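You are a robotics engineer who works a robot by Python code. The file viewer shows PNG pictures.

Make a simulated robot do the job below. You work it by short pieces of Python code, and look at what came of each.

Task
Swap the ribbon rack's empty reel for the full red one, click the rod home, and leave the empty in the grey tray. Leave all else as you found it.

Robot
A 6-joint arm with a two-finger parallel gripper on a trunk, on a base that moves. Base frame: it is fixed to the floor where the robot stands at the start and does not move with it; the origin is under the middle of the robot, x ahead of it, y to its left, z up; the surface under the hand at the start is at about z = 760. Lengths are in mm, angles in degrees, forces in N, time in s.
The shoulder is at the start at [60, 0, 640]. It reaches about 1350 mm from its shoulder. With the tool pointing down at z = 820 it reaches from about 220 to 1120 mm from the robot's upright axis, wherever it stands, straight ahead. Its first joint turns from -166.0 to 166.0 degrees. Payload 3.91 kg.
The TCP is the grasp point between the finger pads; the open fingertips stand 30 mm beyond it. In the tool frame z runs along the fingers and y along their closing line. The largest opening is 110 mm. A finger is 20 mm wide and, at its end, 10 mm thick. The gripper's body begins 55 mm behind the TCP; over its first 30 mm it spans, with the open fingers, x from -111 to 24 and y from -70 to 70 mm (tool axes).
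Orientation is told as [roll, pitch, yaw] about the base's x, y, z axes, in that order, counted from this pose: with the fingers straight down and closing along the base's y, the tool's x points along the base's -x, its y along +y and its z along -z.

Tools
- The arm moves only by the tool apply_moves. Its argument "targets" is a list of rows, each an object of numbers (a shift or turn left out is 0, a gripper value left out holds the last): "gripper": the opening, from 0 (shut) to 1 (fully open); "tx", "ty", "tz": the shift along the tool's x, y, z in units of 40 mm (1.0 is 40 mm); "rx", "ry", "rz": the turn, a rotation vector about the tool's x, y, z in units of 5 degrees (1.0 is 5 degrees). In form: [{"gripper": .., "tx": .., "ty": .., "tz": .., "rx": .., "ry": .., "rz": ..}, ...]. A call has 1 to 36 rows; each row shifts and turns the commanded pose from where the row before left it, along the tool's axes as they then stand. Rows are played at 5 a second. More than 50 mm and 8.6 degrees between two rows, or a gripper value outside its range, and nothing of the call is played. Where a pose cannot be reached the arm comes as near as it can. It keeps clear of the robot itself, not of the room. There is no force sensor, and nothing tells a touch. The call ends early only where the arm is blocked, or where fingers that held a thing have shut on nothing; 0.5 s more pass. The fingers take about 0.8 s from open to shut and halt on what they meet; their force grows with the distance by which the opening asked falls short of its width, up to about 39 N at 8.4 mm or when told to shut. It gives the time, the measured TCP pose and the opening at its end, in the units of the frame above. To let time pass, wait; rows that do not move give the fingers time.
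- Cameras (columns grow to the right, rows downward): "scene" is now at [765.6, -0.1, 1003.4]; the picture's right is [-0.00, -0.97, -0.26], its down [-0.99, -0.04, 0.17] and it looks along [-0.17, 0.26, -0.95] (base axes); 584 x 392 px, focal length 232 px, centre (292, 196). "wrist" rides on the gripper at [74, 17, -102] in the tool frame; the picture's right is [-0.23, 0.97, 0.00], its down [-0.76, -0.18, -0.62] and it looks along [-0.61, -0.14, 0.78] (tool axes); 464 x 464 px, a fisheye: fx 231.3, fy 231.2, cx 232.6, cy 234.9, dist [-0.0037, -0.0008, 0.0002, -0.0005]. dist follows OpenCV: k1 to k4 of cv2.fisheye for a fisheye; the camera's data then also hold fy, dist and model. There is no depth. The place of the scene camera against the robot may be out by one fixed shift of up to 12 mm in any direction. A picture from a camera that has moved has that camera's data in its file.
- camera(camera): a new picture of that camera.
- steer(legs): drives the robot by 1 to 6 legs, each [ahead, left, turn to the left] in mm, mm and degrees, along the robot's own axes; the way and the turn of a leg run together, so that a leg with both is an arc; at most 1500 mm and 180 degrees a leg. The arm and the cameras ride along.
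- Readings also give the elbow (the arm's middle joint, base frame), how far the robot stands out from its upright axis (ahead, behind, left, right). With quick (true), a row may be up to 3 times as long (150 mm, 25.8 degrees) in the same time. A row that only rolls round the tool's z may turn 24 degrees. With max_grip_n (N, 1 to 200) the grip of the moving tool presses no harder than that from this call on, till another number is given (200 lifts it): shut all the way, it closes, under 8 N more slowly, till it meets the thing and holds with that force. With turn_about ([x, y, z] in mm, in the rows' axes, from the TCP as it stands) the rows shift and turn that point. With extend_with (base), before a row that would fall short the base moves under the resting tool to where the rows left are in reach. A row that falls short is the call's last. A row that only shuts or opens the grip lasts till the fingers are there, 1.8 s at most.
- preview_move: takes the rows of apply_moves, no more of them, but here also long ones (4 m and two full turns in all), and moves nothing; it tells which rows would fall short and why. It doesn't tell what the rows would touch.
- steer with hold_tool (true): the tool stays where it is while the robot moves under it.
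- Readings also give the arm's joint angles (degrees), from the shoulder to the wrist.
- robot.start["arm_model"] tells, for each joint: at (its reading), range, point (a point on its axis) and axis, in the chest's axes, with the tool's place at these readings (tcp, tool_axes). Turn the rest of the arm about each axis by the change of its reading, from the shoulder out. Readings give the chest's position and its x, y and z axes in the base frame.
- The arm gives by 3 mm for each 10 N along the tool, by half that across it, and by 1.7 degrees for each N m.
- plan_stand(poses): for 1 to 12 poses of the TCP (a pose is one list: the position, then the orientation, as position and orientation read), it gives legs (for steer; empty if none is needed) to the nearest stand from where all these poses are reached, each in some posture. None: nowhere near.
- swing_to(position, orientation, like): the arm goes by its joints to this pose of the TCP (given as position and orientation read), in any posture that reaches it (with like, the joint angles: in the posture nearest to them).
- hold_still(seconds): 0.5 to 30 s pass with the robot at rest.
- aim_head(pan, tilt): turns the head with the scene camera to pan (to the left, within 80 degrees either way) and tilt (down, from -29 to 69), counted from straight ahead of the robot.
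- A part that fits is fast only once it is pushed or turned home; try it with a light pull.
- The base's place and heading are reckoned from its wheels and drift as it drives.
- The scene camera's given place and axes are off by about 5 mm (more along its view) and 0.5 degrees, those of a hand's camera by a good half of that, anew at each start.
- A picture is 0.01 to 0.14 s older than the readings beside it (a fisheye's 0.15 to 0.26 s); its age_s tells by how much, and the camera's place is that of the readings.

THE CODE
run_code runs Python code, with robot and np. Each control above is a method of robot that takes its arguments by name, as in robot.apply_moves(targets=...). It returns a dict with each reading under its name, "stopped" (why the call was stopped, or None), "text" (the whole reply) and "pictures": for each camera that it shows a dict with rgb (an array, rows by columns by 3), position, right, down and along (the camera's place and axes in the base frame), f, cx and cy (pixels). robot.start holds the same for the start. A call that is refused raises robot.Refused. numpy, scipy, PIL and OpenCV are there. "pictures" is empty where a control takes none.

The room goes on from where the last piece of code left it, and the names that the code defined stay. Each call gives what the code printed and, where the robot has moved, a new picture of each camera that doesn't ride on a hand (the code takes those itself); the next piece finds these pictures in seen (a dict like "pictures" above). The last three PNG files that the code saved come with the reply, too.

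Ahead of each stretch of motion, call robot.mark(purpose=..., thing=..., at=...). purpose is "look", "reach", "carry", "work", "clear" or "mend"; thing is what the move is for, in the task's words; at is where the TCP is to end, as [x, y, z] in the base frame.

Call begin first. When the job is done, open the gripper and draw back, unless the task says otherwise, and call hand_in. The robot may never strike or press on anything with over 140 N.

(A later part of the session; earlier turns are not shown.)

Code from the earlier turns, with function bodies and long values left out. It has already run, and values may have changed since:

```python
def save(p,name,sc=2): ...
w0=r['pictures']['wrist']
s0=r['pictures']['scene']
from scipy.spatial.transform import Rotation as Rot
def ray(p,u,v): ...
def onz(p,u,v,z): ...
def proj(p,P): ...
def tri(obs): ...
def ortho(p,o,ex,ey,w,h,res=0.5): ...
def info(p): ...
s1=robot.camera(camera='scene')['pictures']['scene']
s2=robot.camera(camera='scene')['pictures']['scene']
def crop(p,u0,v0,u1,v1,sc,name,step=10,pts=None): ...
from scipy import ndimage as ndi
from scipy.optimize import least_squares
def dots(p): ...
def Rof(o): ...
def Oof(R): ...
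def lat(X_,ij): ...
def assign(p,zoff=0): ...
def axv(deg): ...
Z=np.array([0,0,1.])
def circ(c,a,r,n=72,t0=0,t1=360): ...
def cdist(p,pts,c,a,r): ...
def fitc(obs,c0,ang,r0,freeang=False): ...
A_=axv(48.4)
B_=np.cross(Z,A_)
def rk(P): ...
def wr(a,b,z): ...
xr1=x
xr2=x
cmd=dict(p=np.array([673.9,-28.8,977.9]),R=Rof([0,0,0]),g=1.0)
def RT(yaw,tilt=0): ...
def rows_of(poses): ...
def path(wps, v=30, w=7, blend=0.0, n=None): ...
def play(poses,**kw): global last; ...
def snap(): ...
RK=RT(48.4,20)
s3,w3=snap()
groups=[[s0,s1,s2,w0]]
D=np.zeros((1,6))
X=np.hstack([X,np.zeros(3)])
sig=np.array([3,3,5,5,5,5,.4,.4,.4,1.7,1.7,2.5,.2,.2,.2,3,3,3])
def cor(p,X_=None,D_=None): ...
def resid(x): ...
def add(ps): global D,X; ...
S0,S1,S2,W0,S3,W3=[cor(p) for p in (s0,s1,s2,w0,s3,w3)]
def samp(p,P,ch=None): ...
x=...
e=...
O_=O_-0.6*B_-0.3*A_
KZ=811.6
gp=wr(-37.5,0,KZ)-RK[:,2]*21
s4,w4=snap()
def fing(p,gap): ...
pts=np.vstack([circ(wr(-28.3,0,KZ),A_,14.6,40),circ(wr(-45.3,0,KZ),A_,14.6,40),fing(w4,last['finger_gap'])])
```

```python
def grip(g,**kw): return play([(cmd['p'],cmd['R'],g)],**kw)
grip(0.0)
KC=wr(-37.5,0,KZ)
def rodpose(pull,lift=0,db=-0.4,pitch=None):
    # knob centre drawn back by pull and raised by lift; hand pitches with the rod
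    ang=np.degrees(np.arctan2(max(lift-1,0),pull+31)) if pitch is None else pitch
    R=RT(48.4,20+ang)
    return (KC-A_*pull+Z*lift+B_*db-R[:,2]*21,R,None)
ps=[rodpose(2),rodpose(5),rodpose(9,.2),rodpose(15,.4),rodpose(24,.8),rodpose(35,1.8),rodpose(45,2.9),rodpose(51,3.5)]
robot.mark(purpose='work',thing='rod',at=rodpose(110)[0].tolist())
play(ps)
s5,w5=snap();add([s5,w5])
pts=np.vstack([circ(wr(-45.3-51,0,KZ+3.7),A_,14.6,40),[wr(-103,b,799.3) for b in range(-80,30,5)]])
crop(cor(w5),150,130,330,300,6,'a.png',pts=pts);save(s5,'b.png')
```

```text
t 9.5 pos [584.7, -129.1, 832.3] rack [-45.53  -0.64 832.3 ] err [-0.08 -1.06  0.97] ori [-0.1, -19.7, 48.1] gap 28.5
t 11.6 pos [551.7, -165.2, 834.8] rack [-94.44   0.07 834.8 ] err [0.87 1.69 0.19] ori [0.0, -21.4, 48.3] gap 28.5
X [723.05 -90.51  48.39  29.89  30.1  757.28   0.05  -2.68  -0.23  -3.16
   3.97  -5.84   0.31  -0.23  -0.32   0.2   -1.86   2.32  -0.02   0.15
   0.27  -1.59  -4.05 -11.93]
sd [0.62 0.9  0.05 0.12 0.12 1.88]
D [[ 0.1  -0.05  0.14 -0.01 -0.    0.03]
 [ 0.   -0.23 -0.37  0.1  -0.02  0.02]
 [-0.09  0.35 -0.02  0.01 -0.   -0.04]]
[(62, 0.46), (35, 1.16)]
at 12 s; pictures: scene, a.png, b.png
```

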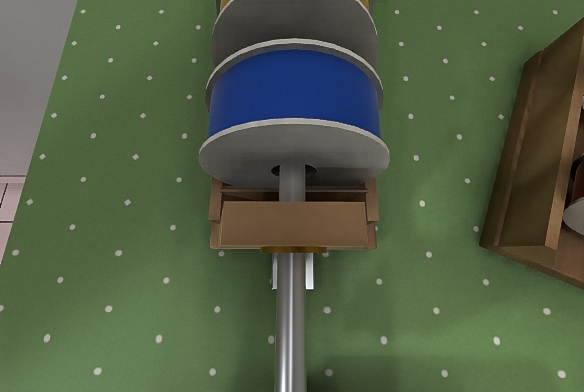

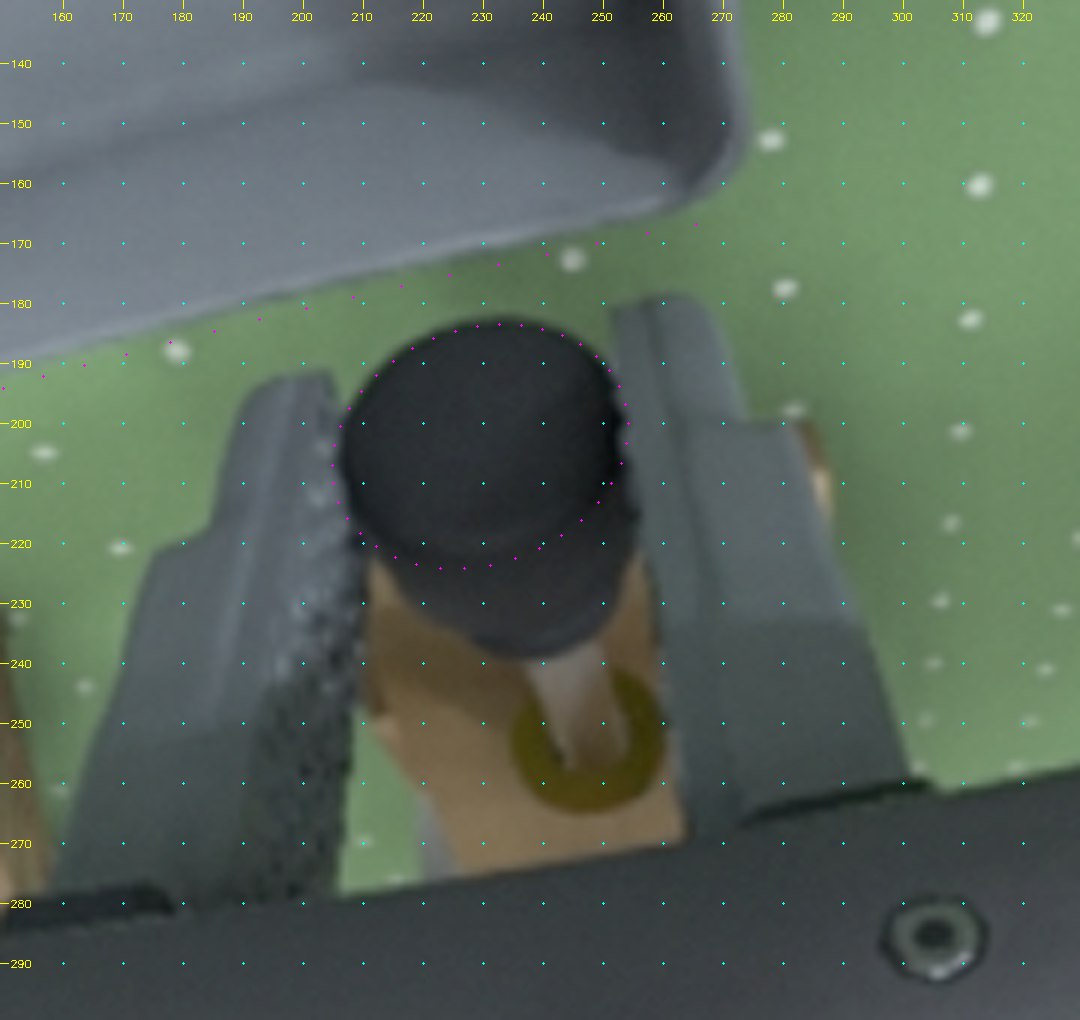

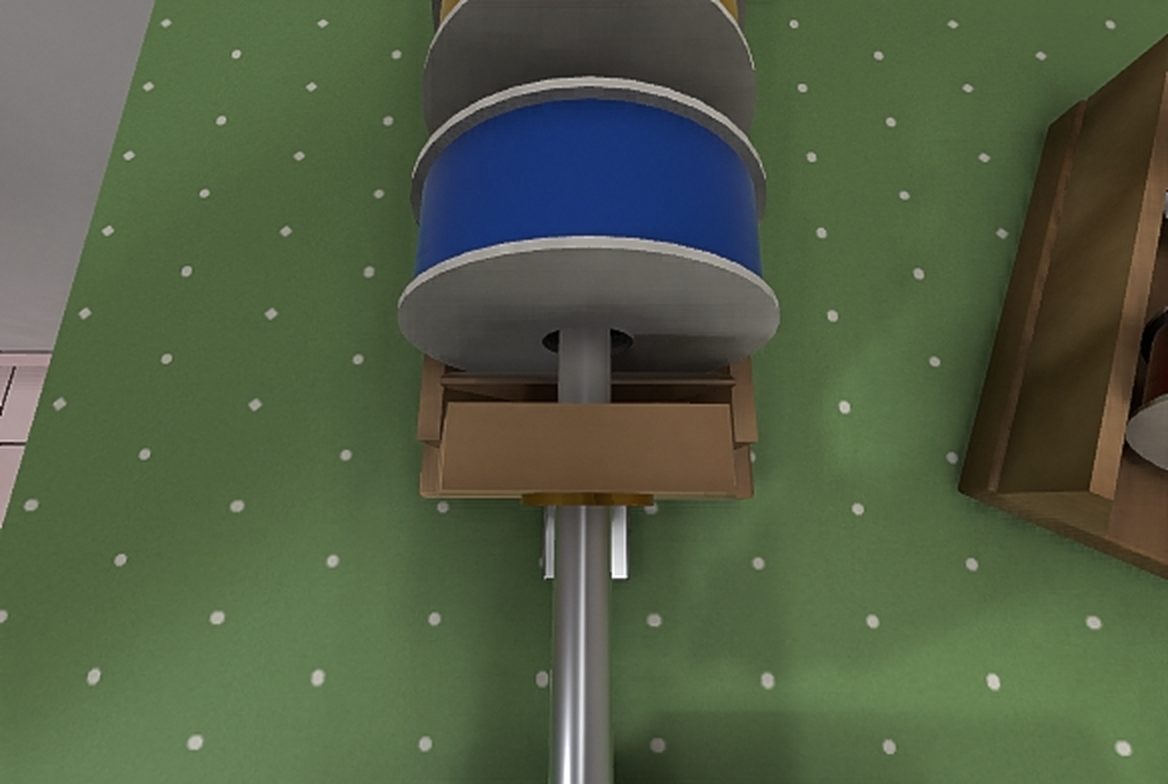

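```python
groups=groups[:2];D=D[:2]
X=np.array([723.02,-91.2,48.39,29.86,30.09,758.76,0.1,-2.43,-0.3,-1.7,-0.52,5.78,0.33,-0.21,-0.31,-0.48,-0.36,1.22,0.03,0.15,0.24,-0.16,-0.26,-1.7])
def snap():
    global last
    out=[]
    for c in ('scene','wrist'):
        r=robot.camera(camera=c);p=r['pictures'][c]
        if 'position' in r: last=r
        p['tcp']=np.array(last['position']);p['R']=Rof(last['orientation']);out.append(p)
    return out
o5=(s5,w5)
s5,w5=snap();print(last['text']);print(w5['position']-o5[1]['position'])
add([s5,w5])
def loc(p):
    # camera pose from the cloth's dots alone
    q=cor(p)
    if 'dots' not in p: p['dots']=dots(p);assign(p)
    C=np.array([q['right'],q['down'],q['along']]).T
    def mk(x):
        r=dict(q);r['position']=q['position']+x[:3];r['right'],r['down'],r['along']=(Rot.from_rotvec(np.radians(x[3:])).as_matrix()@C).T;return r
    f=least_squares(lambda x:np.hstack([((proj(mk(x),lat(X,p['ij']))-p['dots'])/.3).ravel(),x/[1,1,1,.3,.3,.3]]),np.zeros(6),loss='cauchy',f_scale=2)
    print('loc',f.x,len(p['dots']));return mk(f.x)
S5,W5=loc(s5),loc(w5)
S0,S1,S2,W0,S3,W3=[loc(p) for p in (s0,s1,s2,w0,s3,w3)]
for z in (797,799,801):
    print('z',z)
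    aa=np.arange(-110,-98,1.)
    print('   ',aa)
    for n,p in (('S2',S2),('W0',W0),('W3',W3),('W5',W5)):
        print(n,np.round([samp(p,np.array([wr(a,b,z) for b in np.arange(-60,-20,2.)]),2).mean() for a in aa]))
pts=np.vstack([circ(wr(-45.3-51,0,KZ+3.7),A_,14.6,40),[wr(-103,b,799.3) for b in range(-80,30,5)],circ(wr(-14,0,812.5),A_,13.5,40),circ(wr(-14,0,812.5),A_,6,20)])
crop(W5,180,160,300,280,9,'a.png',pts=pts);crop(S5,220,140,370,300,6,'b.png',pts=pts)
```

```text
t: 11.6
position: [551.7, -165.2, 834.8]
orientation: [0.0, -21.4, 48.3]
finger_gap: 28.5
joint angles: [26.8, -6.1, 0.0, 123.1, 24.3, 59.5, -86.9]
elbow: [45.5, 8.1, 1232.8]
joints allow a turn about the tool's z of: [260.0, -80.0]
robot x, y, heading: [0.4, 1.8, -0.0]
stands out: [639.0, 305.0, 305.0, 305.0]
chest position: [63.2, -0.4, 640.2]
chest axes: [[1.0, 0.0001, -0.0026], [-0.0001, 1.0, 0.0007], [0.0026, -0.0007, 1.0]]
head pan, tilt: [0.0, 8.0]
[0. 0. 0.]
X [723.73 -89.78  48.4   29.99  30.2  756.64   0.12  -2.59   0.13  -1.97
   3.71  -3.58   0.32  -0.23  -0.31   1.41  -1.2    1.93   0.05   0.12
   0.25  -1.15  -2.81 -10.11]
sd [0.67 0.94 0.06 0.13 0.14 1.8 ]
D [[ 0.08 -0.05  0.29 -0.02 -0.    0.02]
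 [ 0.28 -0.34 -0.06  0.06  0.01  0.08]
 [-0.37  0.4  -0.21  0.    0.01 -0.06]]
[(62, 0.49), (51, 0.8)]
loc [ 0.18 -0.2  -0.02  0.   -0.    0.07] 62
loc [-0.56  0.33 -0.02  0.11  0.   -0.  ] 51
loc [ 0.13  0.05  0.   -0.01  0.02 -0.01] 70
loc [-0.72  0.39 -0.08 -0.08 -0.13  0.  ] 43
loc [ 0.12  0.02 -0.06 -0.01  0.02 -0.01] 99
loc [-0.01 -0.49  0.08  0.08  0.    0.02] 113
loc [-0.33  0.47  0.03 -0.05 -0.02 -0.07] 85
loc [ 0.06 -0.11 -0.53 -0.05 -0.12 -0.09] 62
z 797
    [-110. -109. -108. -107. -106. -105. -104. -103. -102. -101. -100.  -99.]
S2 [129. 129. 128. 128. 128. 128. 134. 142. 116.  72.  56.  59.]
W0 [136. 135. 134. 133. 133. 134. 139. 137. 119.  93.  76.  69.]
W3 [111. 115. 118. 122. 125. 130. 144. 133.  90.  62.  58.  58.]
W5 [118. 120. 121. 122. 123. 130. 132. 115.  99.  91.  89.  90.]
z 799
    [-110. -109. -108. -107. -106. -105. -104. -103. -102. -101. -100.  -99.]
S2 [131. 130. 129. 129. 128. 128. 128. 128. 136. 141. 110.  68.]
W0 [136. 135. 135. 134. 133. 132. 134. 138. 138. 121.  95.  77.]
W3 [114. 117. 121. 124. 128. 142. 139.  99.  65.  59.  59.  60.]
W5 [122. 122. 123. 129. 134. 119. 101.  92.  89.  90.  89.  87.]
z 801
    [-110. -109. -108. -107. -106. -105. -104. -103. -102. -101. -100.  -99.]
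S2 [133. 133. 131. 130. 129. 129. 128. 128. 128. 128. 137. 139.]
W0 [137. 136. 135. 134. 134. 133. 132. 133. 137. 138. 124.  98.]
W3 [116. 120. 124. 126. 138. 143. 109.  69.  60.  59.  60.  61.]
W5 [123. 129. 136. 122. 103.  93.  89.  91.  90.  87.  85.  84.]
at 12 s; pictures: a.png, b.png
```

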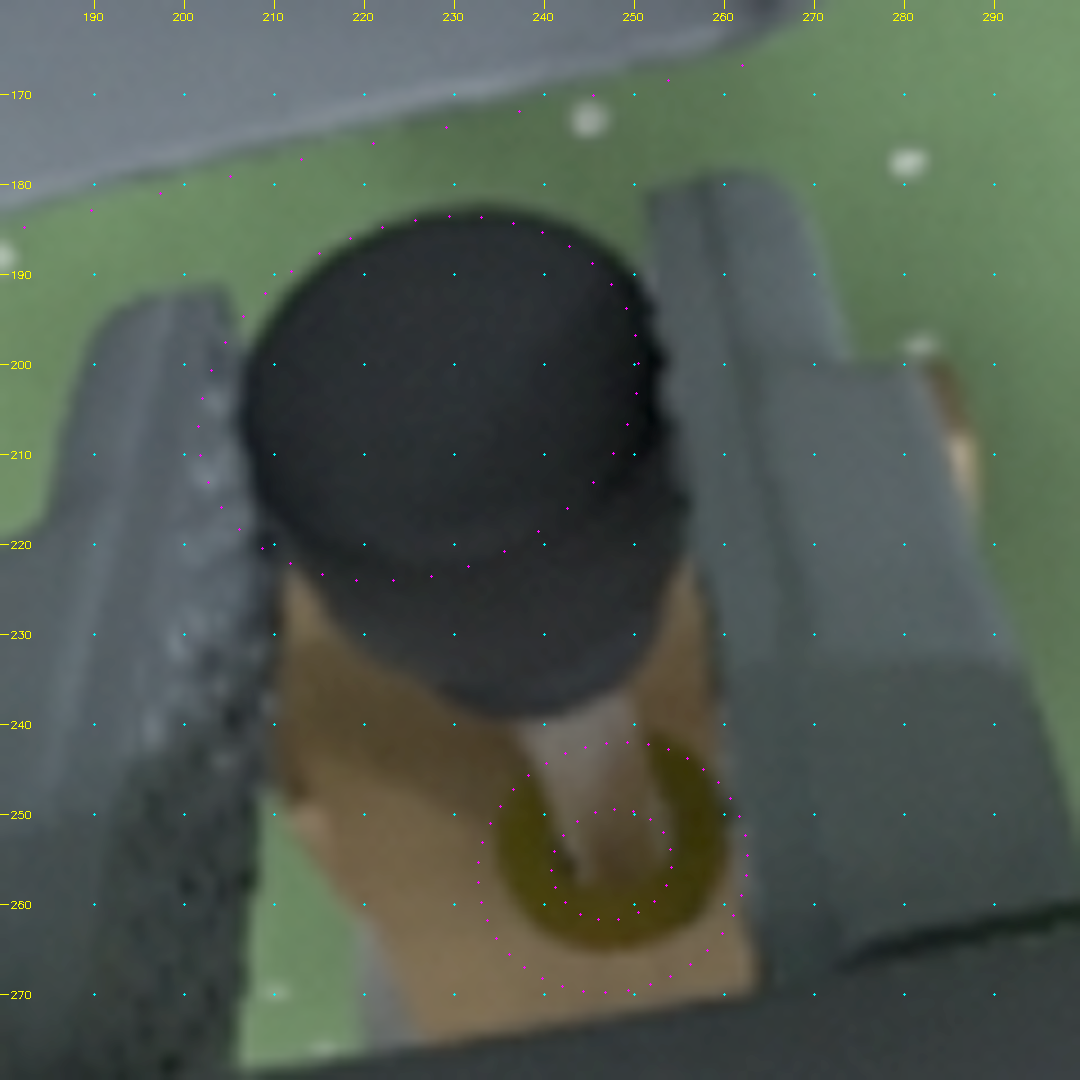

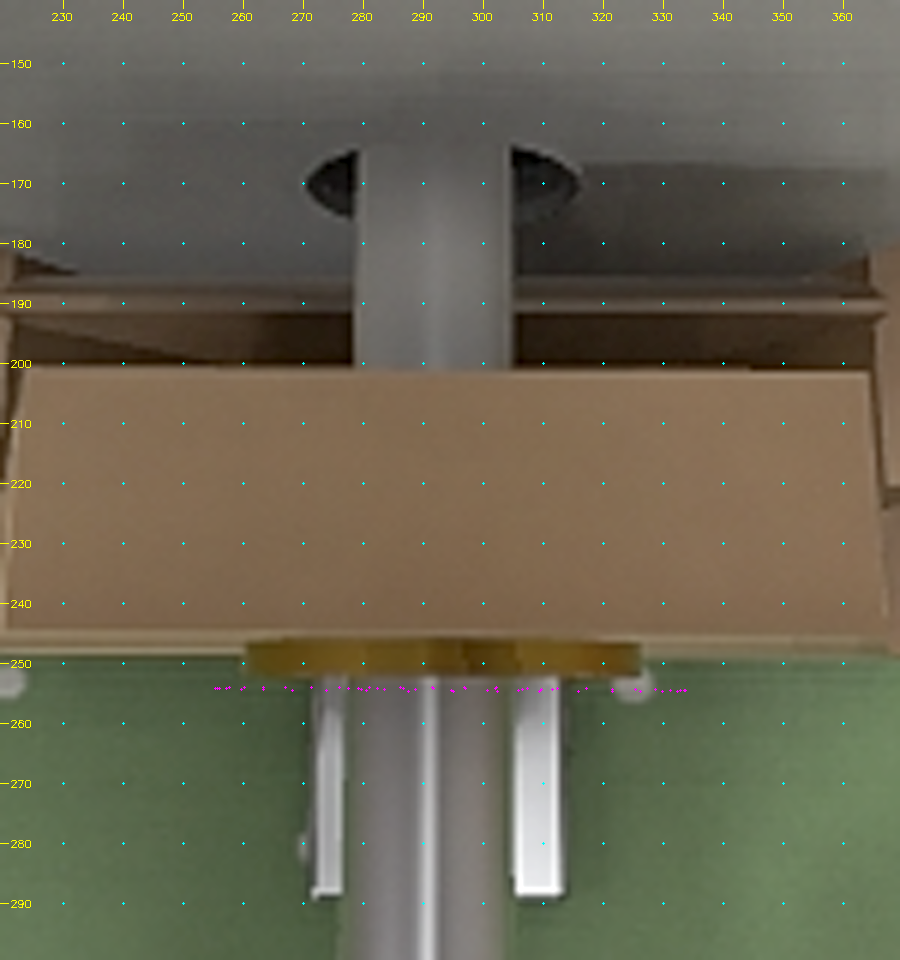

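```python
groups=groups[:2];D=np.zeros((2,6))
X=np.array([723.02,-91.2,48.39,29.86,30.09,758.76,0.1,-2.43,-0.3,-1.7,-0.52,5.78,0.33,-0.21,-0.31,-0.48,-0.36,1.22,0.03,0.15,0.24,-0.16,-0.26,-1.7])
def loc(p,quiet=False):
    p.pop('g',None);q=cor(p);p['dots']=dots(p);assign(p)
    C=np.array([q['right'],q['down'],q['along']]).T
    def mk(x):
        M=Rot.from_rotvec(np.radians(x[3:])).as_matrix()
        r=dict(q);r['position']=p['tcp']+M@(q['position']-p['tcp'])+x[:3];r['right'],r['down'],r['along']=(M@C).T;r['tcp']=p['tcp']+x[:3];r['R']=M@p['R'];return r
    fn=lambda x:np.hstack([((proj(mk(x),lat(X,p['ij']))-p['dots'])/.3).ravel(),x/[3,3,3,1,1,1]])
    f=least_squares(fn,np.zeros(6),loss='soft_l1',f_scale=2);f=least_squares(fn,f.x,loss='cauchy',f_scale=2)
    M=np.array([A_,B_,Z])
    if not quiet: print('loc dTCP(a,b,z)',M@f.x[:3],'rot',M@f.x[3:],len(p['dots']),'res',round(float(np.median(np.abs(f.fun[:-6]))*.3),2))
    return mk(f.x)
S0,S1,S2,W0,S3,W3,S4,W4,S5,W5=[loc(p) for p in (s0,s1,s2,w0,s3,w3,s4,w4,s5,w5)]
for z in (797,799):
    print('z',z)
    aa=np.arange(-110,-98,1.)
    print('   ',aa)
    for n,p in (('S2',S2),('W0',W0),('W3',W3),('W4',W4),('W5',W5)):
        print(n,np.round([samp(p,np.array([wr(a,b,z) for b in np.arange(-60,-20,2.)]),2).mean() for a in aa]))
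```

```text
loc dTCP(a,b,z) [-0.   -0.07  0.08] rot [ 0.02  0.01 -0.  ] 70 res 0.1
loc dTCP(a,b,z) [-0.29  0.9  -0.67] rot [-0.22 -0.04  0.01] 43 res 0.1
loc dTCP(a,b,z) [ 0.05 -0.07 -0.01] rot [0.01 0.03 0.  ] 99 res 0.08
loc dTCP(a,b,z) [-0.2  -0.15  0.07] rot [ 0.04 -0.03  0.01] 113 res 0.08
loc dTCP(a,b,z) [ 0.01 -0.06 -0.06] rot [0.01 0.   0.01] 85 res 0.16
loc dTCP(a,b,z) [-0.07  0.23 -0.07] rot [-0.08 -0.04 -0.04] 62 res 0.1
loc dTCP(a,b,z) [-0.09 -0.09 -0.26] rot [ 0.03 -0.02  0.02] 52 res 0.17
loc dTCP(a,b,z) [ 0.1   0.17 -1.01] rot [-0.04 -0.08 -0.12] 55 res 0.13
loc dTCP(a,b,z) [-0.05 -0.07 -0.17] rot [0.02 0.02 0.01] 62 res 0.23
loc dTCP(a,b,z) [0.21 2.37 0.51] rot [ 0.07 -0.05 -0.1 ] 51 res 0.1
z 797
    [-110. -109. -108. -107. -106. -105. -104. -103. -102. -101. -100.  -99.]
S2 [128. 128. 127. 131. 141. 130.  87.  58.  57.  60.  58.  56.]
W0 [135. 134. 133. 135. 139. 138. 122.  96.  77.  70.  67.  65.]
W3 [112. 115. 118. 122. 125. 130. 144. 132.  90.  61.  57.  57.]
W4 [116. 119. 122. 126. 130. 133. 148. 142.  97.  67.  64.  64.]
W5 [116. 118. 119. 121. 121. 122. 128. 131. 116. 100.  91.  88.]
z 799
    [-110. -109. -108. -107. -106. -105. -104. -103. -102. -101. -100.  -99.]
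S2 [129. 128. 128. 128. 127. 131. 141. 125.  81.  57.  58.  59.]
W0 [135. 135. 134. 133. 134. 138. 139. 124.  98.  78.  70.  67.]
W3 [114. 117. 121. 125. 128. 141. 139.  99.  65.  58.  57.  58.]
W4 [118. 121. 125. 129. 132. 147. 146. 103.  69.  65.  65.  65.]
W5 [120. 121. 121. 122. 128. 133. 119. 102.  92.  89.  90.  89.]
at 12 s; pictures: none, as the robot has not moved
```

```python
for p in (w0,w3,w4,w5,s3,s4,s5): print(p['R'].T@(p['position']-p['tcp']), rk(p['position']))
# every picture gets its own small pose error
allv=[s0,s1,s2,w0,s3,w3,s4,w4,s5,w5]
def calib(vs):
    global X,D
    for i,p in enumerate(vs): p['g']=i
    S=np.array([[.9,.9,.9,.1,.1,.1] if p.get('model')=='fisheye' else [.25,.25,.25,.05,.05,.05] for p in vs]);S[1]*=4
    def rs(x):
        X_=x[:24];D_=x[24:].reshape(-1,6)
        return np.nan_to_num(np.hstack([((proj(cor(p,X_,D_),lat(X_,p['ij']))-p['dots'])/0.3).ravel() for p in vs]+[X_[6:]/sig,[(X_[5]-760)/6],(D_/S).ravel()]))
    f=least_squares(rs,np.hstack([X,np.zeros(S.size)]),loss='soft_l1',f_scale=2,max_nfev=12)
    for p in vs: p.pop('g')
    print(np.sqrt(np.diag(np.linalg.inv(f.jac.T@f.jac)))[:6]);print(f.x[24:].reshape(-1,6))
    return f.x[:24]
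Xn=calib(allv);print(Xn)
```

```text
[  74.1   18.7 -101.9] [  53.48   67.07 1079.8 ]
[  74.69   19.5  -102.03] [-164.64   20.25  952.  ]
[  74.51   18.68 -101.83] [-149.09   19.75  903.3 ]
[  75.1    16.42 -100.64] [-201.05   16.67  901.1 ]
[-94.61   0.39 -21.84] [ 21.78   0.81 933.9 ]
[-94.54   0.43 -21.65] [ 37.11   1.32 885.1 ]
[-94.17  -0.27 -21.95] [-14.77  -0.35 889.6 ]
[1.08 1.2  0.06 0.07 0.07 1.76]
[[ 0.06  0.04  0.01 -0.01  0.01  0.  ]
 [-0.59  0.26 -0.16 -0.09 -0.11  0.01]
 [-0.03 -0.06  0.   -0.01  0.02 -0.01]
 [ 0.09 -0.3   0.23  0.08  0.06  0.05]
 [ 0.05  0.02  0.05  0.01 -0.01  0.01]
 [ 0.36 -0.42 -0.08 -0.03 -0.05  0.02]
 [-0.03 -0.05 -0.05  0.02 -0.    0.01]
 [ 0.51 -0.33 -0.92  0.02 -0.04 -0.06]
 [-0.01  0.03  0.01  0.01  0.01  0.  ]
 [-1.03  1.28  0.56  0.07  0.05 -0.04]]
[723.85 -91.06  48.37  29.82  30.03 759.11  -0.05  -2.21  -0.57  -0.84
  -0.2    5.66   0.32  -0.21  -0.29  -0.06   0.02   2.09  -0.03   0.09
   0.27  -0.3   -0.7   -1.42]
at 12 s; pictures: none, as the robot has not moved
```

```python
X=Xn
robot.mark(purpose='work',thing='rod',at=rodpose(113)[0].tolist())
ps=[rodpose(55,5.0),rodpose(63,5.2),rodpose(74,5.2),rodpose(87,5.0),rodpose(100,3.5),rodpose(109,1.5),rodpose(113,0)]
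play(ps)
s6,w6=snap();S6,W6=loc(s6),loc(w6)
pts=np.vstack([circ(wr(-45.3-113,0,KZ),A_,14.6,40),[wr(-103,b,799) for b in range(-80,30,5)],[wr(a,33,799) for a in range(-240,-105,5)]])
crop(W6,40,20,400,320,3,'a.png',pts=pts,step=20);crop(S6,100,0,500,392,3,'b.png',pts=pts,step=20)
```

```text
t 13.5 pos [510.4, -212.1, 832.1] rack [-156.93   -0.19  832.1 ] err [0.34 0.7  0.77] ori [0.3, -20.1, 48.4] gap 28.4
loc dTCP(a,b,z) [-0.03  0.05  0.03] rot [ 0.02 -0.02 -0.01] 57 res 0.24
loc dTCP(a,b,z) [-2.41  0.88  1.11] rot [ 0.1  -0.08 -0.07] 58 res 0.13
at 14 s; pictures: scene, a.png, b.png
```

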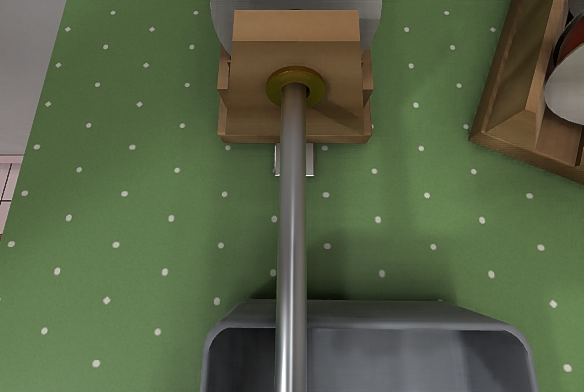

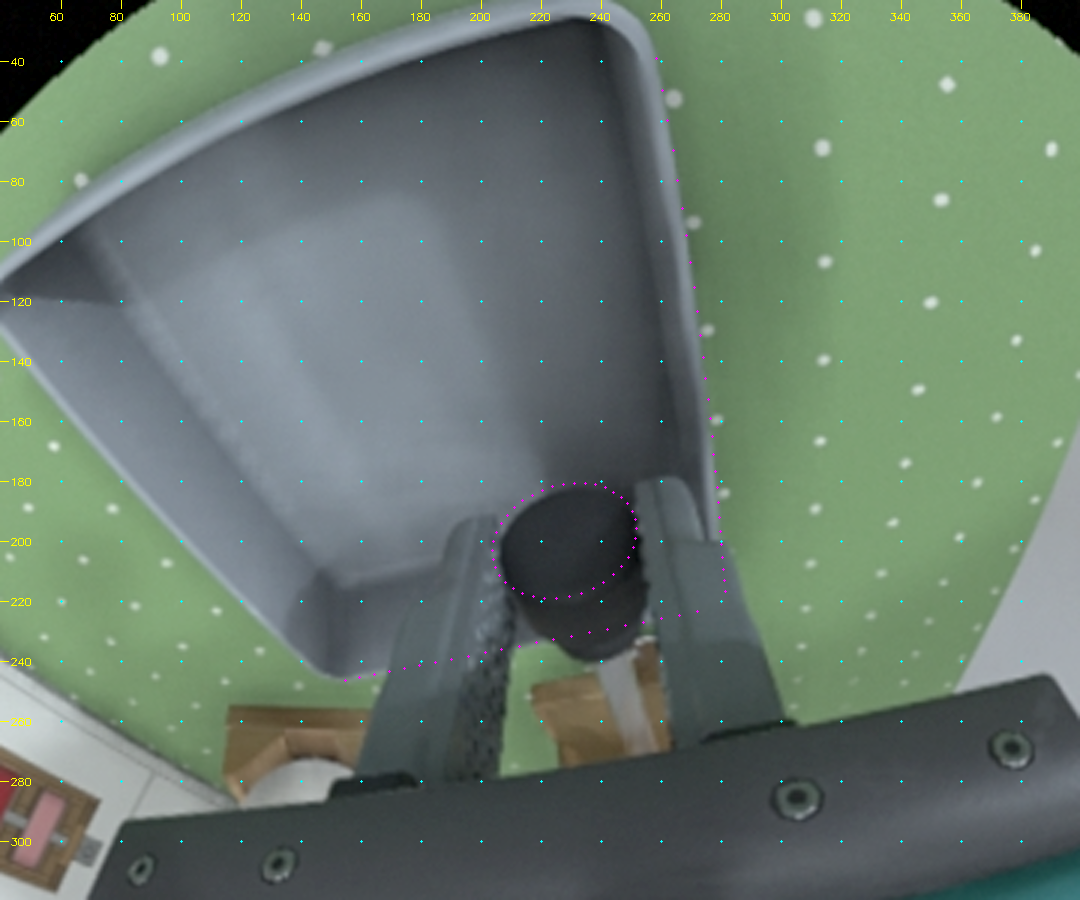

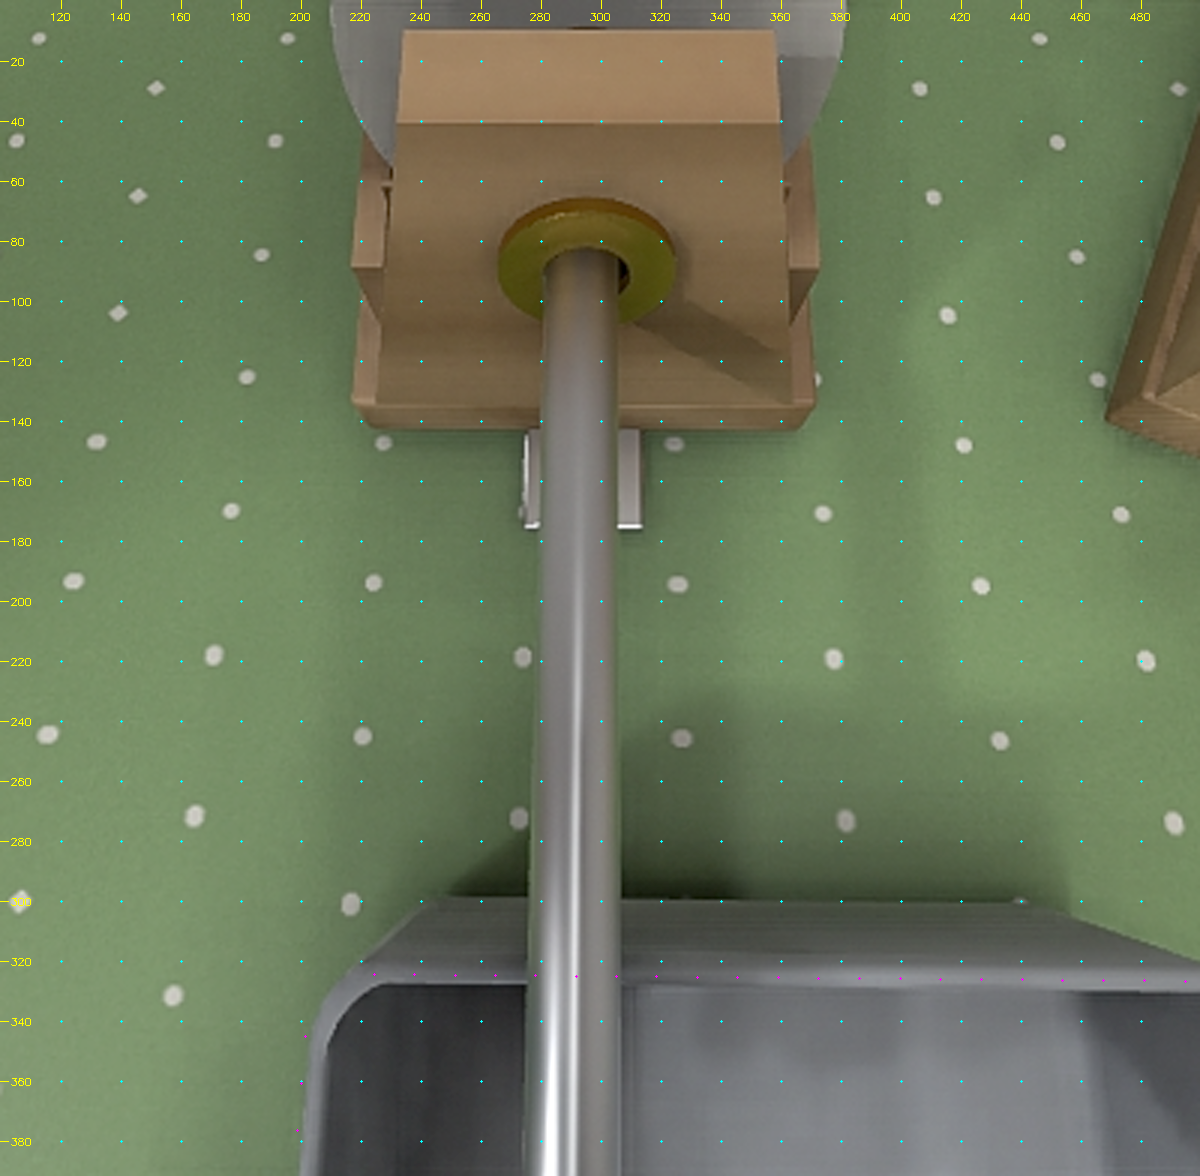

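```python
robot.mark(purpose='clear',thing='rod',at=cmd['p'].tolist())
grip(0.335)
s7,w7=snap();S7,W7=loc(s7),loc(w7)
crop(W7,140,130,340,300,5,'a.png',pts=pts,step=20)
RE=RT(138.4)
preE=wr(126.6,0,898)
psE=path([(cmd['p']+Z*72-A_*4,RT(50,20),None),(wr(-20,0,925),RT(96,9),None),(wr(115,0,920),RT(136,0),None),(preE,RE,None)],v=36,w=7.5,blend=.8)
print(len(psE),robot.preview_move(targets=rows_of(psE))['text'])
for q in psE: print(rk(q[0]),Oof(q[1]))
```

```text
t 14.1 pos [510.2, -212.2, 832.0] rack [-157.14   -0.11  832.  ] err [0.14 0.6  0.67] ori [0.3, -20.2, 48.4] gap 37.4
loc dTCP(a,b,z) [-0.06  0.04 -0.05] rot [ 0.03 -0.01 -0.  ] 58 res 0.24
loc dTCP(a,b,z) [-2.8   0.65  0.87] rot [ 0.09 -0.09 -0.  ] 59 res 0.14
16 every row is in reach
[-158.66   -0.4   849.  ] [  0.   -20.    48.79]
[-160.06   -0.4   878.67] [  0.   -20.    49.46]
[-152.52   -0.37  901.4 ] [ -0.22 -19.49  52.31]
[-132.65   -0.32  907.77] [ -0.76 -17.8   59.65]
[-110.53   -0.26  911.16] [ -1.07 -16.06  66.9 ]
[-88.41  -0.19 914.54] [ -1.15 -14.3   74.08]
[-66.29  -0.13 917.92] [ -1.01 -12.55  81.2 ]
[-44.16  -0.07 921.3 ] [ -0.64 -10.82  88.29]
[-21.65  -0.02 923.92] [-0.06 -9.15 95.35]
[  2.06  -0.   924.18] [ -0.44  -7.56 102.59]
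[ 26.36   0.   923.28] [ -0.72  -5.94 109.8 ]
[ 50.66   0.   922.38] [ -0.79  -4.28 117.  ]
[ 74.97   0.   921.48] [ -0.66  -2.64 124.18]
[ 99.15   0.   920.11] [ -0.32  -1.02 131.35]
[117.93  -0.   912.02] [  0.     0.   136.69]
[126.6   0.  898. ] [  0.    0.  138.4]
at 14 s; pictures: scene, a.png
```

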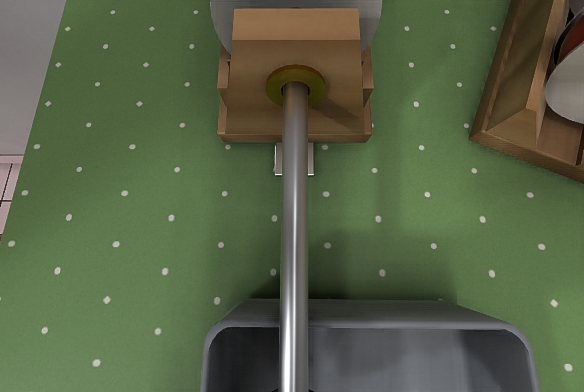

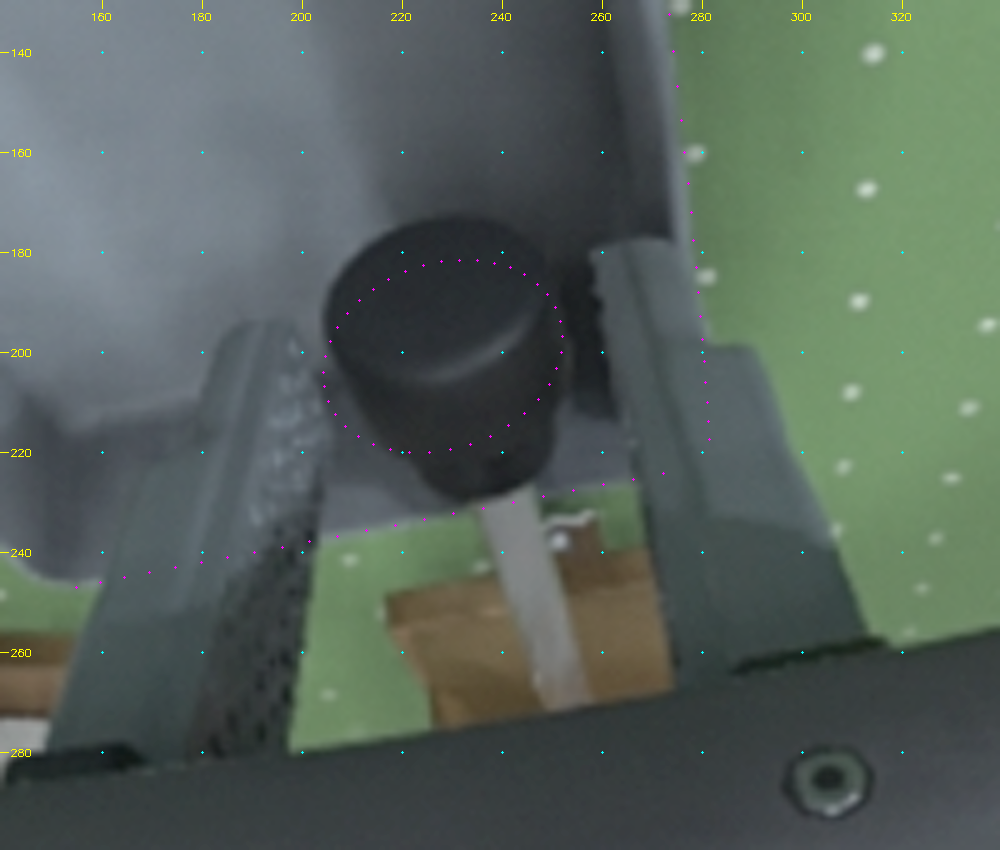

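```python
robot.mark(purpose='reach',thing='empty reel',at=wr(126.6,0,852).tolist())
play(psE)
s8,w8=snap();S8,W8=loc(s8),loc(w8)
def reelpts(c,a,n=60): return np.vstack([circ(c+a*s*12.25,a,35.5,n) for s in(-1,1)])
pts=np.vstack([reelpts(wr(30.5+48*i,0,810.3),A_) for i in range(4)])
crop(W8,90,90,370,300,4,'a.png',step=20);crop(W8,90,90,370,300,4,'b.png',pts=pts,step=20);crop(S8,0,200,584,392,2,'c.png',pts=pts,step=20)
```

```text
t 17.8 pos [697.9, 0.2, 899.0] rack [126.31   0.55 899.  ] err [-0.6   0.15  1.  ] ori [0.2, -0.2, 138.3] gap 37.4
loc dTCP(a,b,z) [-0.86 -0.39  0.26] rot [-0.04 -0.08 -0.01] 48 res 0.2
loc dTCP(a,b,z) [-4.06  0.3   1.97] rot [-0.12  0.   -0.24] 69 res 0.11
at 18 s; pictures: scene, a.png, b.png, c.png
```

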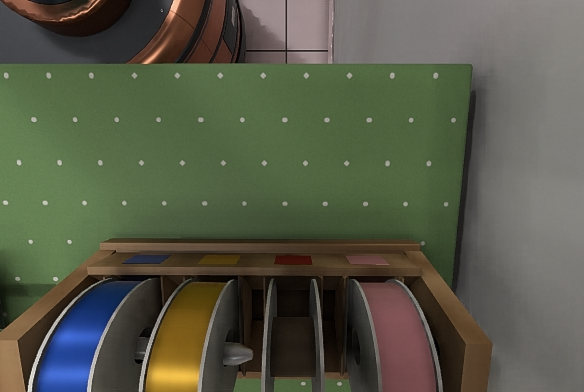

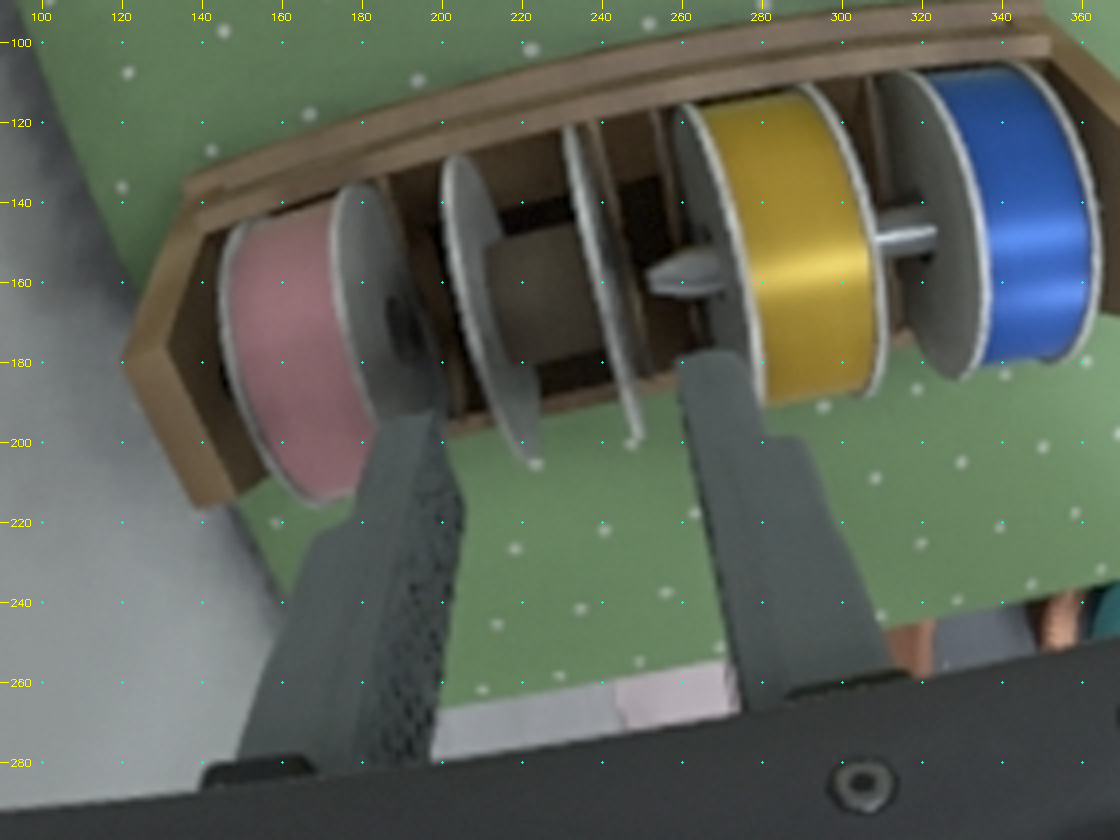

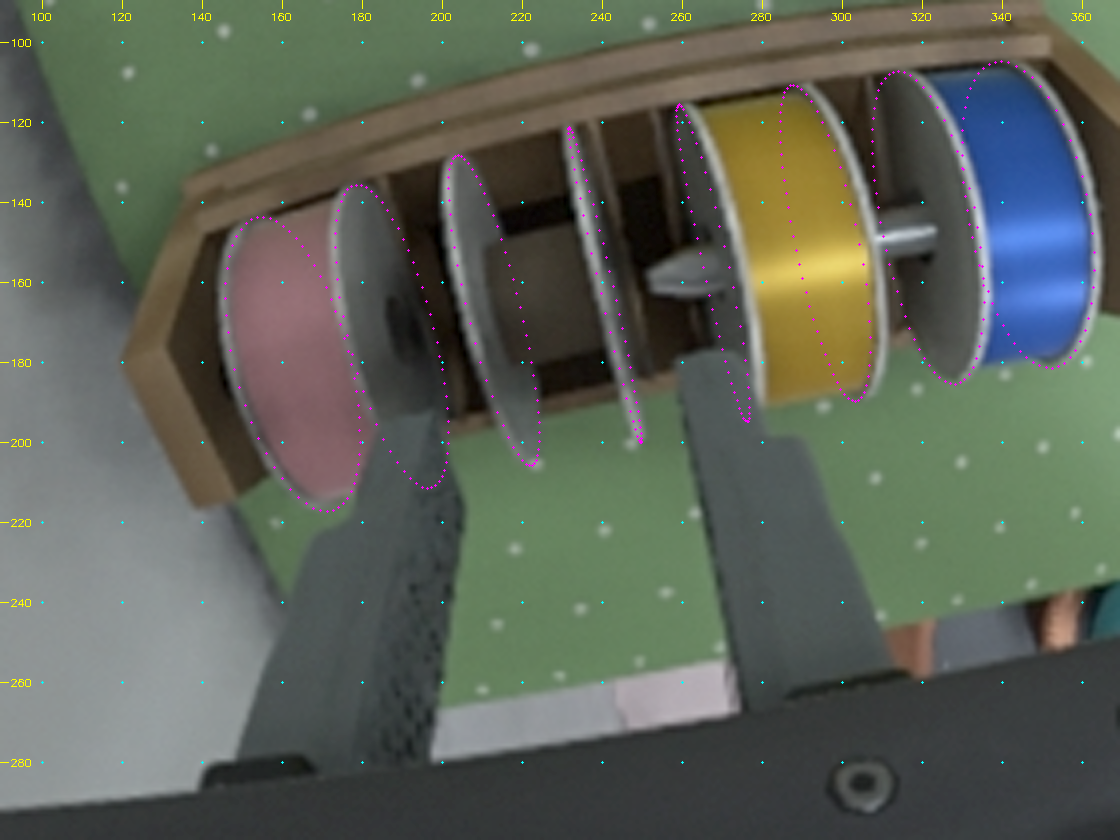

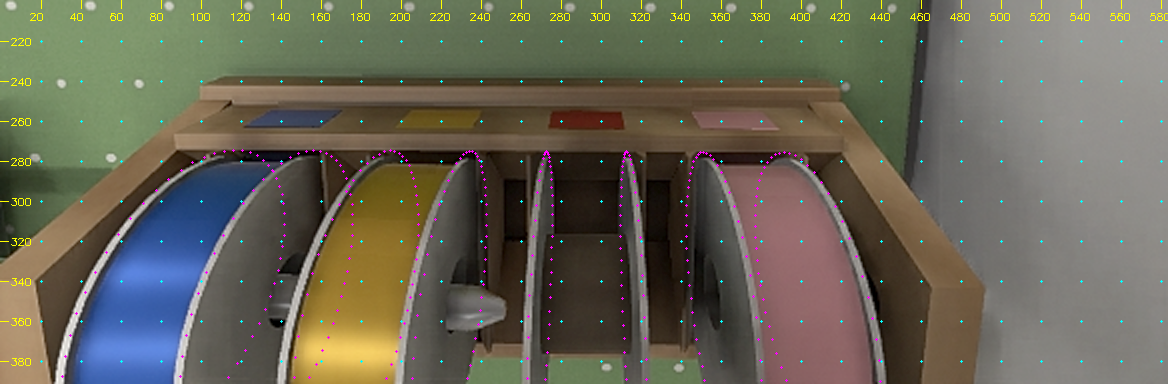

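```python
for p in (w0,w3,w4,w5,w6,w7,w8):
    q=loc(p,True);print(p['R'].T@(p['position']-p['tcp']),p['R'].T@(q['position']-p['tcp']))
for p in (s3,s4,s5,s6,s7,s8):
    q=loc(p,True);print(p['R'].T@(p['position']-p['tcp']),p['R'].T@(q['position']-p['tcp']))
P,e=tri([(S8,251.5,355.5),(W8,251,158.5)]);print('tip',rk(P),e)
def ridgefit(ps,c,ang,rng,fixr=35.5,freeang=False):
    # bright flange rims; rng: visible arc per picture
    from scipy.optimize import minimize
    def sc(x):
        a=axv(ang+(x[3] if freeang else 0));b=np.cross(Z,a);cc=c+x[0]*a+x[1]*b+x[2]*Z;s=0
        for p,(t0,t1) in zip(ps,rng):
            for k in(-1,1): s+=samp(p,circ(cc+k*(12.25+x[4])*a,a,fixr,40,t0,t1),1).mean()
        return -s
    f=minimize(sc,np.zeros(5),method='Nelder-Mead',options=dict(initial_simplex=np.vstack([np.zeros(5),np.eye(5)*.7]),maxfev=300,xatol=.03))
    return f.x,f.fun
S0,S1,S2,W0,S3,W3=[loc(p,True) for p in (s0,s1,s2,w0,s3,w3)]
print('empty',ridgefit([S0,S2,W0,S8,W8],wr(126.5,0,810.3),48.4,[(-70,50),(-70,50),(-50,70),(10,90),(-80,30)]))
CR=(xr1[:3]+xr2[:3])/2
print('red',CR,ridgefit([S1,S2,S3,W3],CR,25,[(-50,70),(-50,70),(50,90),(-40,70)],freeang=True))
```

```text
[  74.1   18.7 -101.9] [  72.55   17.74 -100.67]
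[  74.69   19.5  -102.03] [  73.59   18.69 -100.31]
[  74.51   18.68 -101.83] [ 73.56  17.89 -99.22]
[  75.1    16.42 -100.64] [ 73.39  17.66 -99.44]
[  73.09   18.06 -100.34] [  73.82   18.59 -100.51]
[  72.81   18.13 -100.54] [  74.02   18.33 -100.6 ]
[  73.02   16.42 -102.3 ] [  71.16   20.42 -102.79]
[-94.61   0.39 -21.84] [-98.48   0.2  -29.13]
[-94.54   0.43 -21.65] [-98.25   0.22 -28.9 ]
[-94.17  -0.27 -21.95] [-98.16  -0.44 -29.16]
[-94.45   0.12 -22.3 ] [-98.27  -0.   -29.6 ]
[-94.48  -0.02 -22.14] [-98.27  -0.16 -29.35]
[-95.59  -0.54 -22.47] [-98.29   0.41 -30.  ]
tip [105.    -2.52 817.05] [array([1.2, 0.1]), array([ 0.7, -0. ])]
empty (array([ 0.19, -0.64,  0.01,  0.64,  0.03]), np.float64(-1172.823777590296))
red [ 736.81 -194.09  810.73] (array([ 0.04, -0.89, -0.27, -0.85, -0.03]), np.float64(-1293.1142375843035))
at 18 s; pictures: none, as the robot has not moved
```

```python
# joint fit: true TCP per stop; both cameras fixed to the hand; TCP reading and both given camera places are noisy readings
stops=[(s0,w0),(s3,w3),(s4,w4),(s5,w5),(s6,w6),(s8,w8)]
def Cm(q): return np.array([q['right'],q['down'],q['along']]).T
L=[(loc(s,True),loc(w,True),s,w) for s,w in stops]
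Rcw=Rot.from_matrix([w['R'].T@Cm(W) for S,W,s,w in L]).mean().as_matrix()
for S,W,s,w in L: print('ori from wrist',Oof(Cm(W)@Rcw.T),Oof(w['R']))
A=[];b=[]
for S,W,s,w in L:
    R=Cm(W)@Rcw.T
    A.append(np.hstack([R,-np.eye(3)]));b.append(W['position']-w['tcp'])
A.append(np.hstack([np.eye(3),np.zeros((3,3))])*.3);b.append(np.array([74,17.5,-101.5])*.3)
x=np.linalg.lstsq(np.vstack(A),np.hstack(b),rcond=None)[0];print('wrist cam in tool',x[:3],'map shift',x[3:],np.array([A_,B_,Z])@x[3:]);print((np.vstack(A)@x-np.hstack(b)).reshape(-1,3))
tcw=x[:3]
for S,W,s,w in L:
    R=Cm(W)@Rcw.T;T=W['position']-R@tcw;print('tcp in map',rk(T),'read',rk(w['tcp']),'scene in tool',R.T@(S['position']-T))
def wtool(w):
    q=dict(w);q['position']=tcw;q['right'],q['down'],q['along']=Rcw.T;q['tcp']=np.zeros(3);q['R']=np.eye(3);return q
crop(wtool(w8),150,160,330,300,6,'a.png',pts=fing(wtool(w8),37.4))
crop(wtool(w0),80,150,400,310,4,'b.png',pts=fing(wtool(w0),109.8))
```

```text
ori from wrist [0.09 0.1  0.05] [0. 0. 0.]
ori from wrist [ -0.1  -19.85  48.36] [  0.  -19.8  48.3]
ori from wrist [  0.1  -19.78  48.33] [  0.1 -19.8  48.3]
ori from wrist [  0.06 -21.45  48.37] [  0.  -21.4  48.3]
ori from wrist [  0.24 -20.18  48.38] [  0.3 -20.1  48.4]
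ori from wrist [  0.16  -0.15 138.12] [  0.2  -0.2 138.3]
wrist cam in tool [  72.03   18.42 -101.42] map shift [0.68 0.72 1.21] [ 0.99 -0.03  1.21]
[[ 0.01 -0.26 -0.3 ]
 [ 0.14 -0.09  0.25]
 [-0.57  0.12  1.42]
 [-0.77 -0.04  1.06]
 [ 0.2   0.21  0.11]
 [ 0.99  0.05 -2.54]
 [-0.59  0.28  0.02]]
tcp in map [ 87.9   -0.55 976.98] read [ 88.69  -0.76 977.9 ] scene in tool [-94.2   28.31 -33.77]
tcp in map [-60.86   0.75 879.84] read [-59.84   0.56 881.3 ] scene in tool [-99.95  -0.13 -30.07]
tcp in map [-45.22   0.59 830.07] read [-44.51   1.07 832.7 ] scene in tool [-99.79   0.66 -31.17]
tcp in map [-94.89  -0.46 832.53] read [-94.44   0.07 834.8 ] scene in tool [-99.44   0.02 -31.03]
tcp in map [-158.21   -0.15  830.78] read [-156.93   -0.19  832.1 ] scene in tool [-99.97  -0.03 -30.27]
tcp in map [124.63   1.28 900.33] read [126.31   0.55 899.  ] scene in tool [-97.54  -0.99 -28.76]
at 18 s; pictures: a.png, b.png
```

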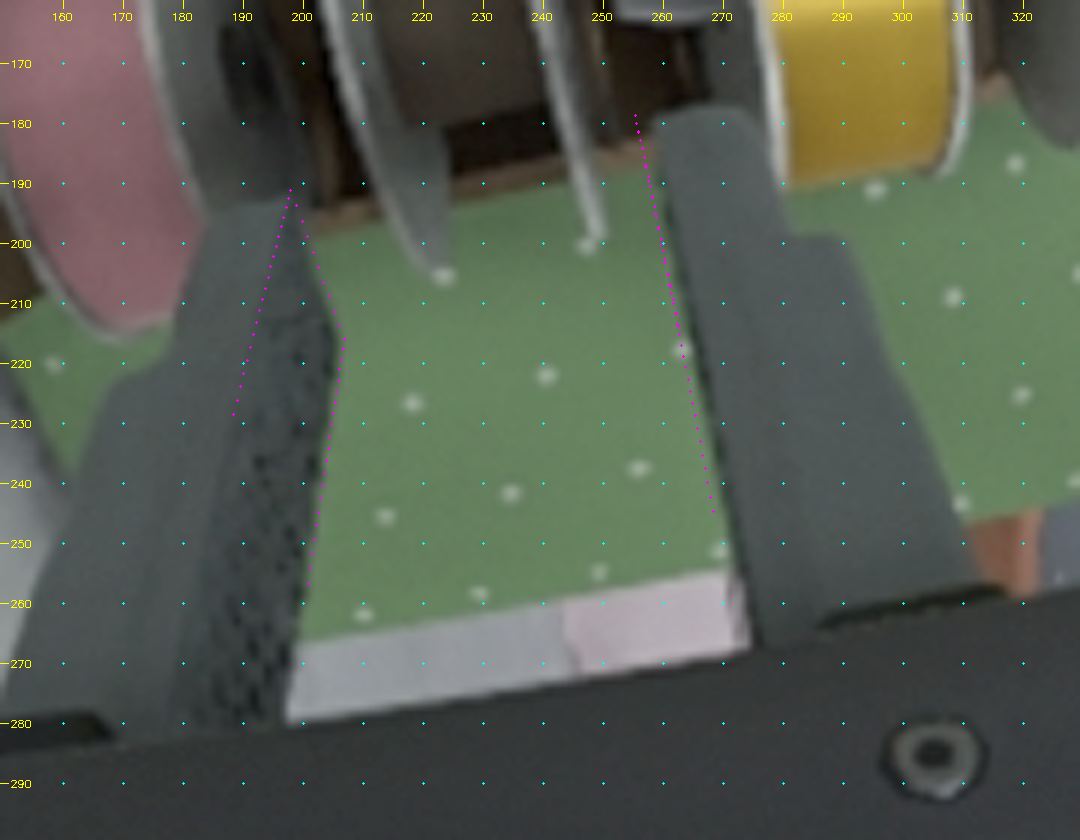

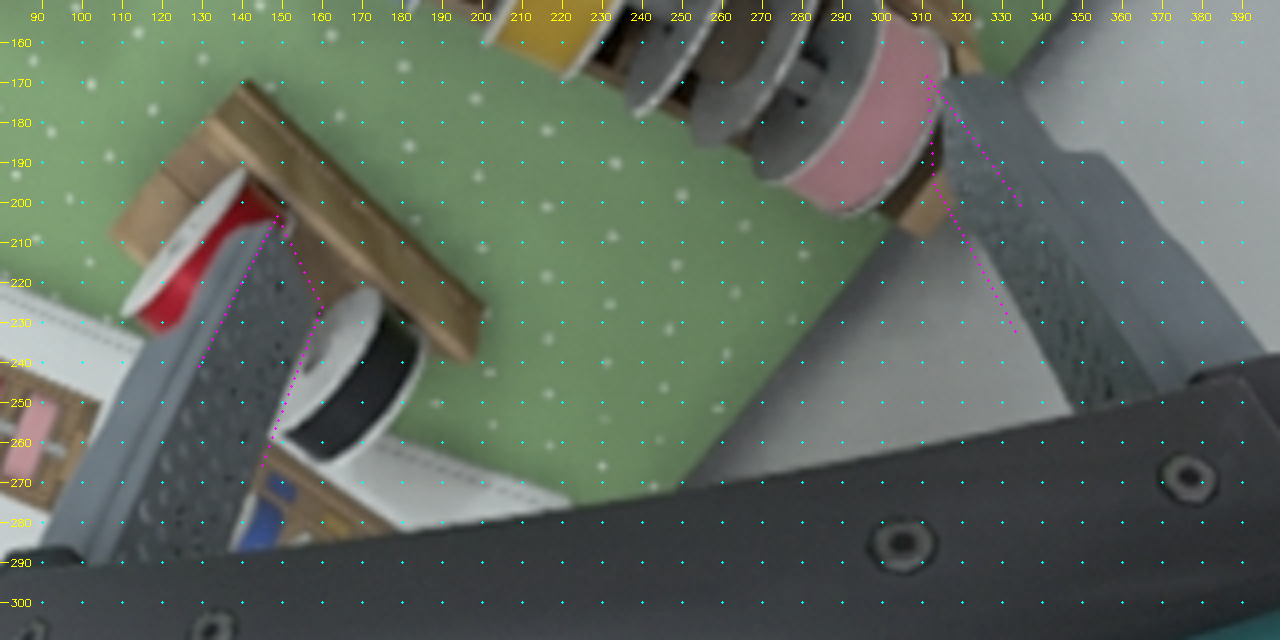

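```python
tcw=np.array([73,17.5,-101.2])
def tcpmap(s,w):
    W=loc(w,True);S=loc(s,True);R=Cm(W)@Rcw.T
    T=W['position']-R@tcw;T2=S['position']-R@np.array([-98.6,-0.8,-30.0])
    print('tcp by wrist',rk(T),'by scene',rk(T2),'ori',Oof(R));return S,W
gE=wr(128.2,-0.7,855)
robot.mark(purpose='reach',thing='empty reel',at=gE.tolist())
play([(wr(127.8,-.5,890),RE,0.308),(wr(128.2,-.7,877),RE,None),(wr(128.2,-.7,863),RE,None),(gE,RE,None)])
s9,w9=snap();S9,W9=tcpmap(s9,w9)
crop(W9,130,110,350,300,5,'a.png',step=20)
```

```text
t 19.0 pos [698.8, 1.8, 857.2] rack [128.11   0.94 857.2 ] err [-1.29  1.02  2.2 ] ori [0.2, -0.2, 138.3] gap 34.4
tcp by wrist [127.07   1.22 856.77] by scene [126.36  -0.72 856.12] ori [  0.13  -0.28 138.3 ]
at 19 s; pictures: scene, a.png
```

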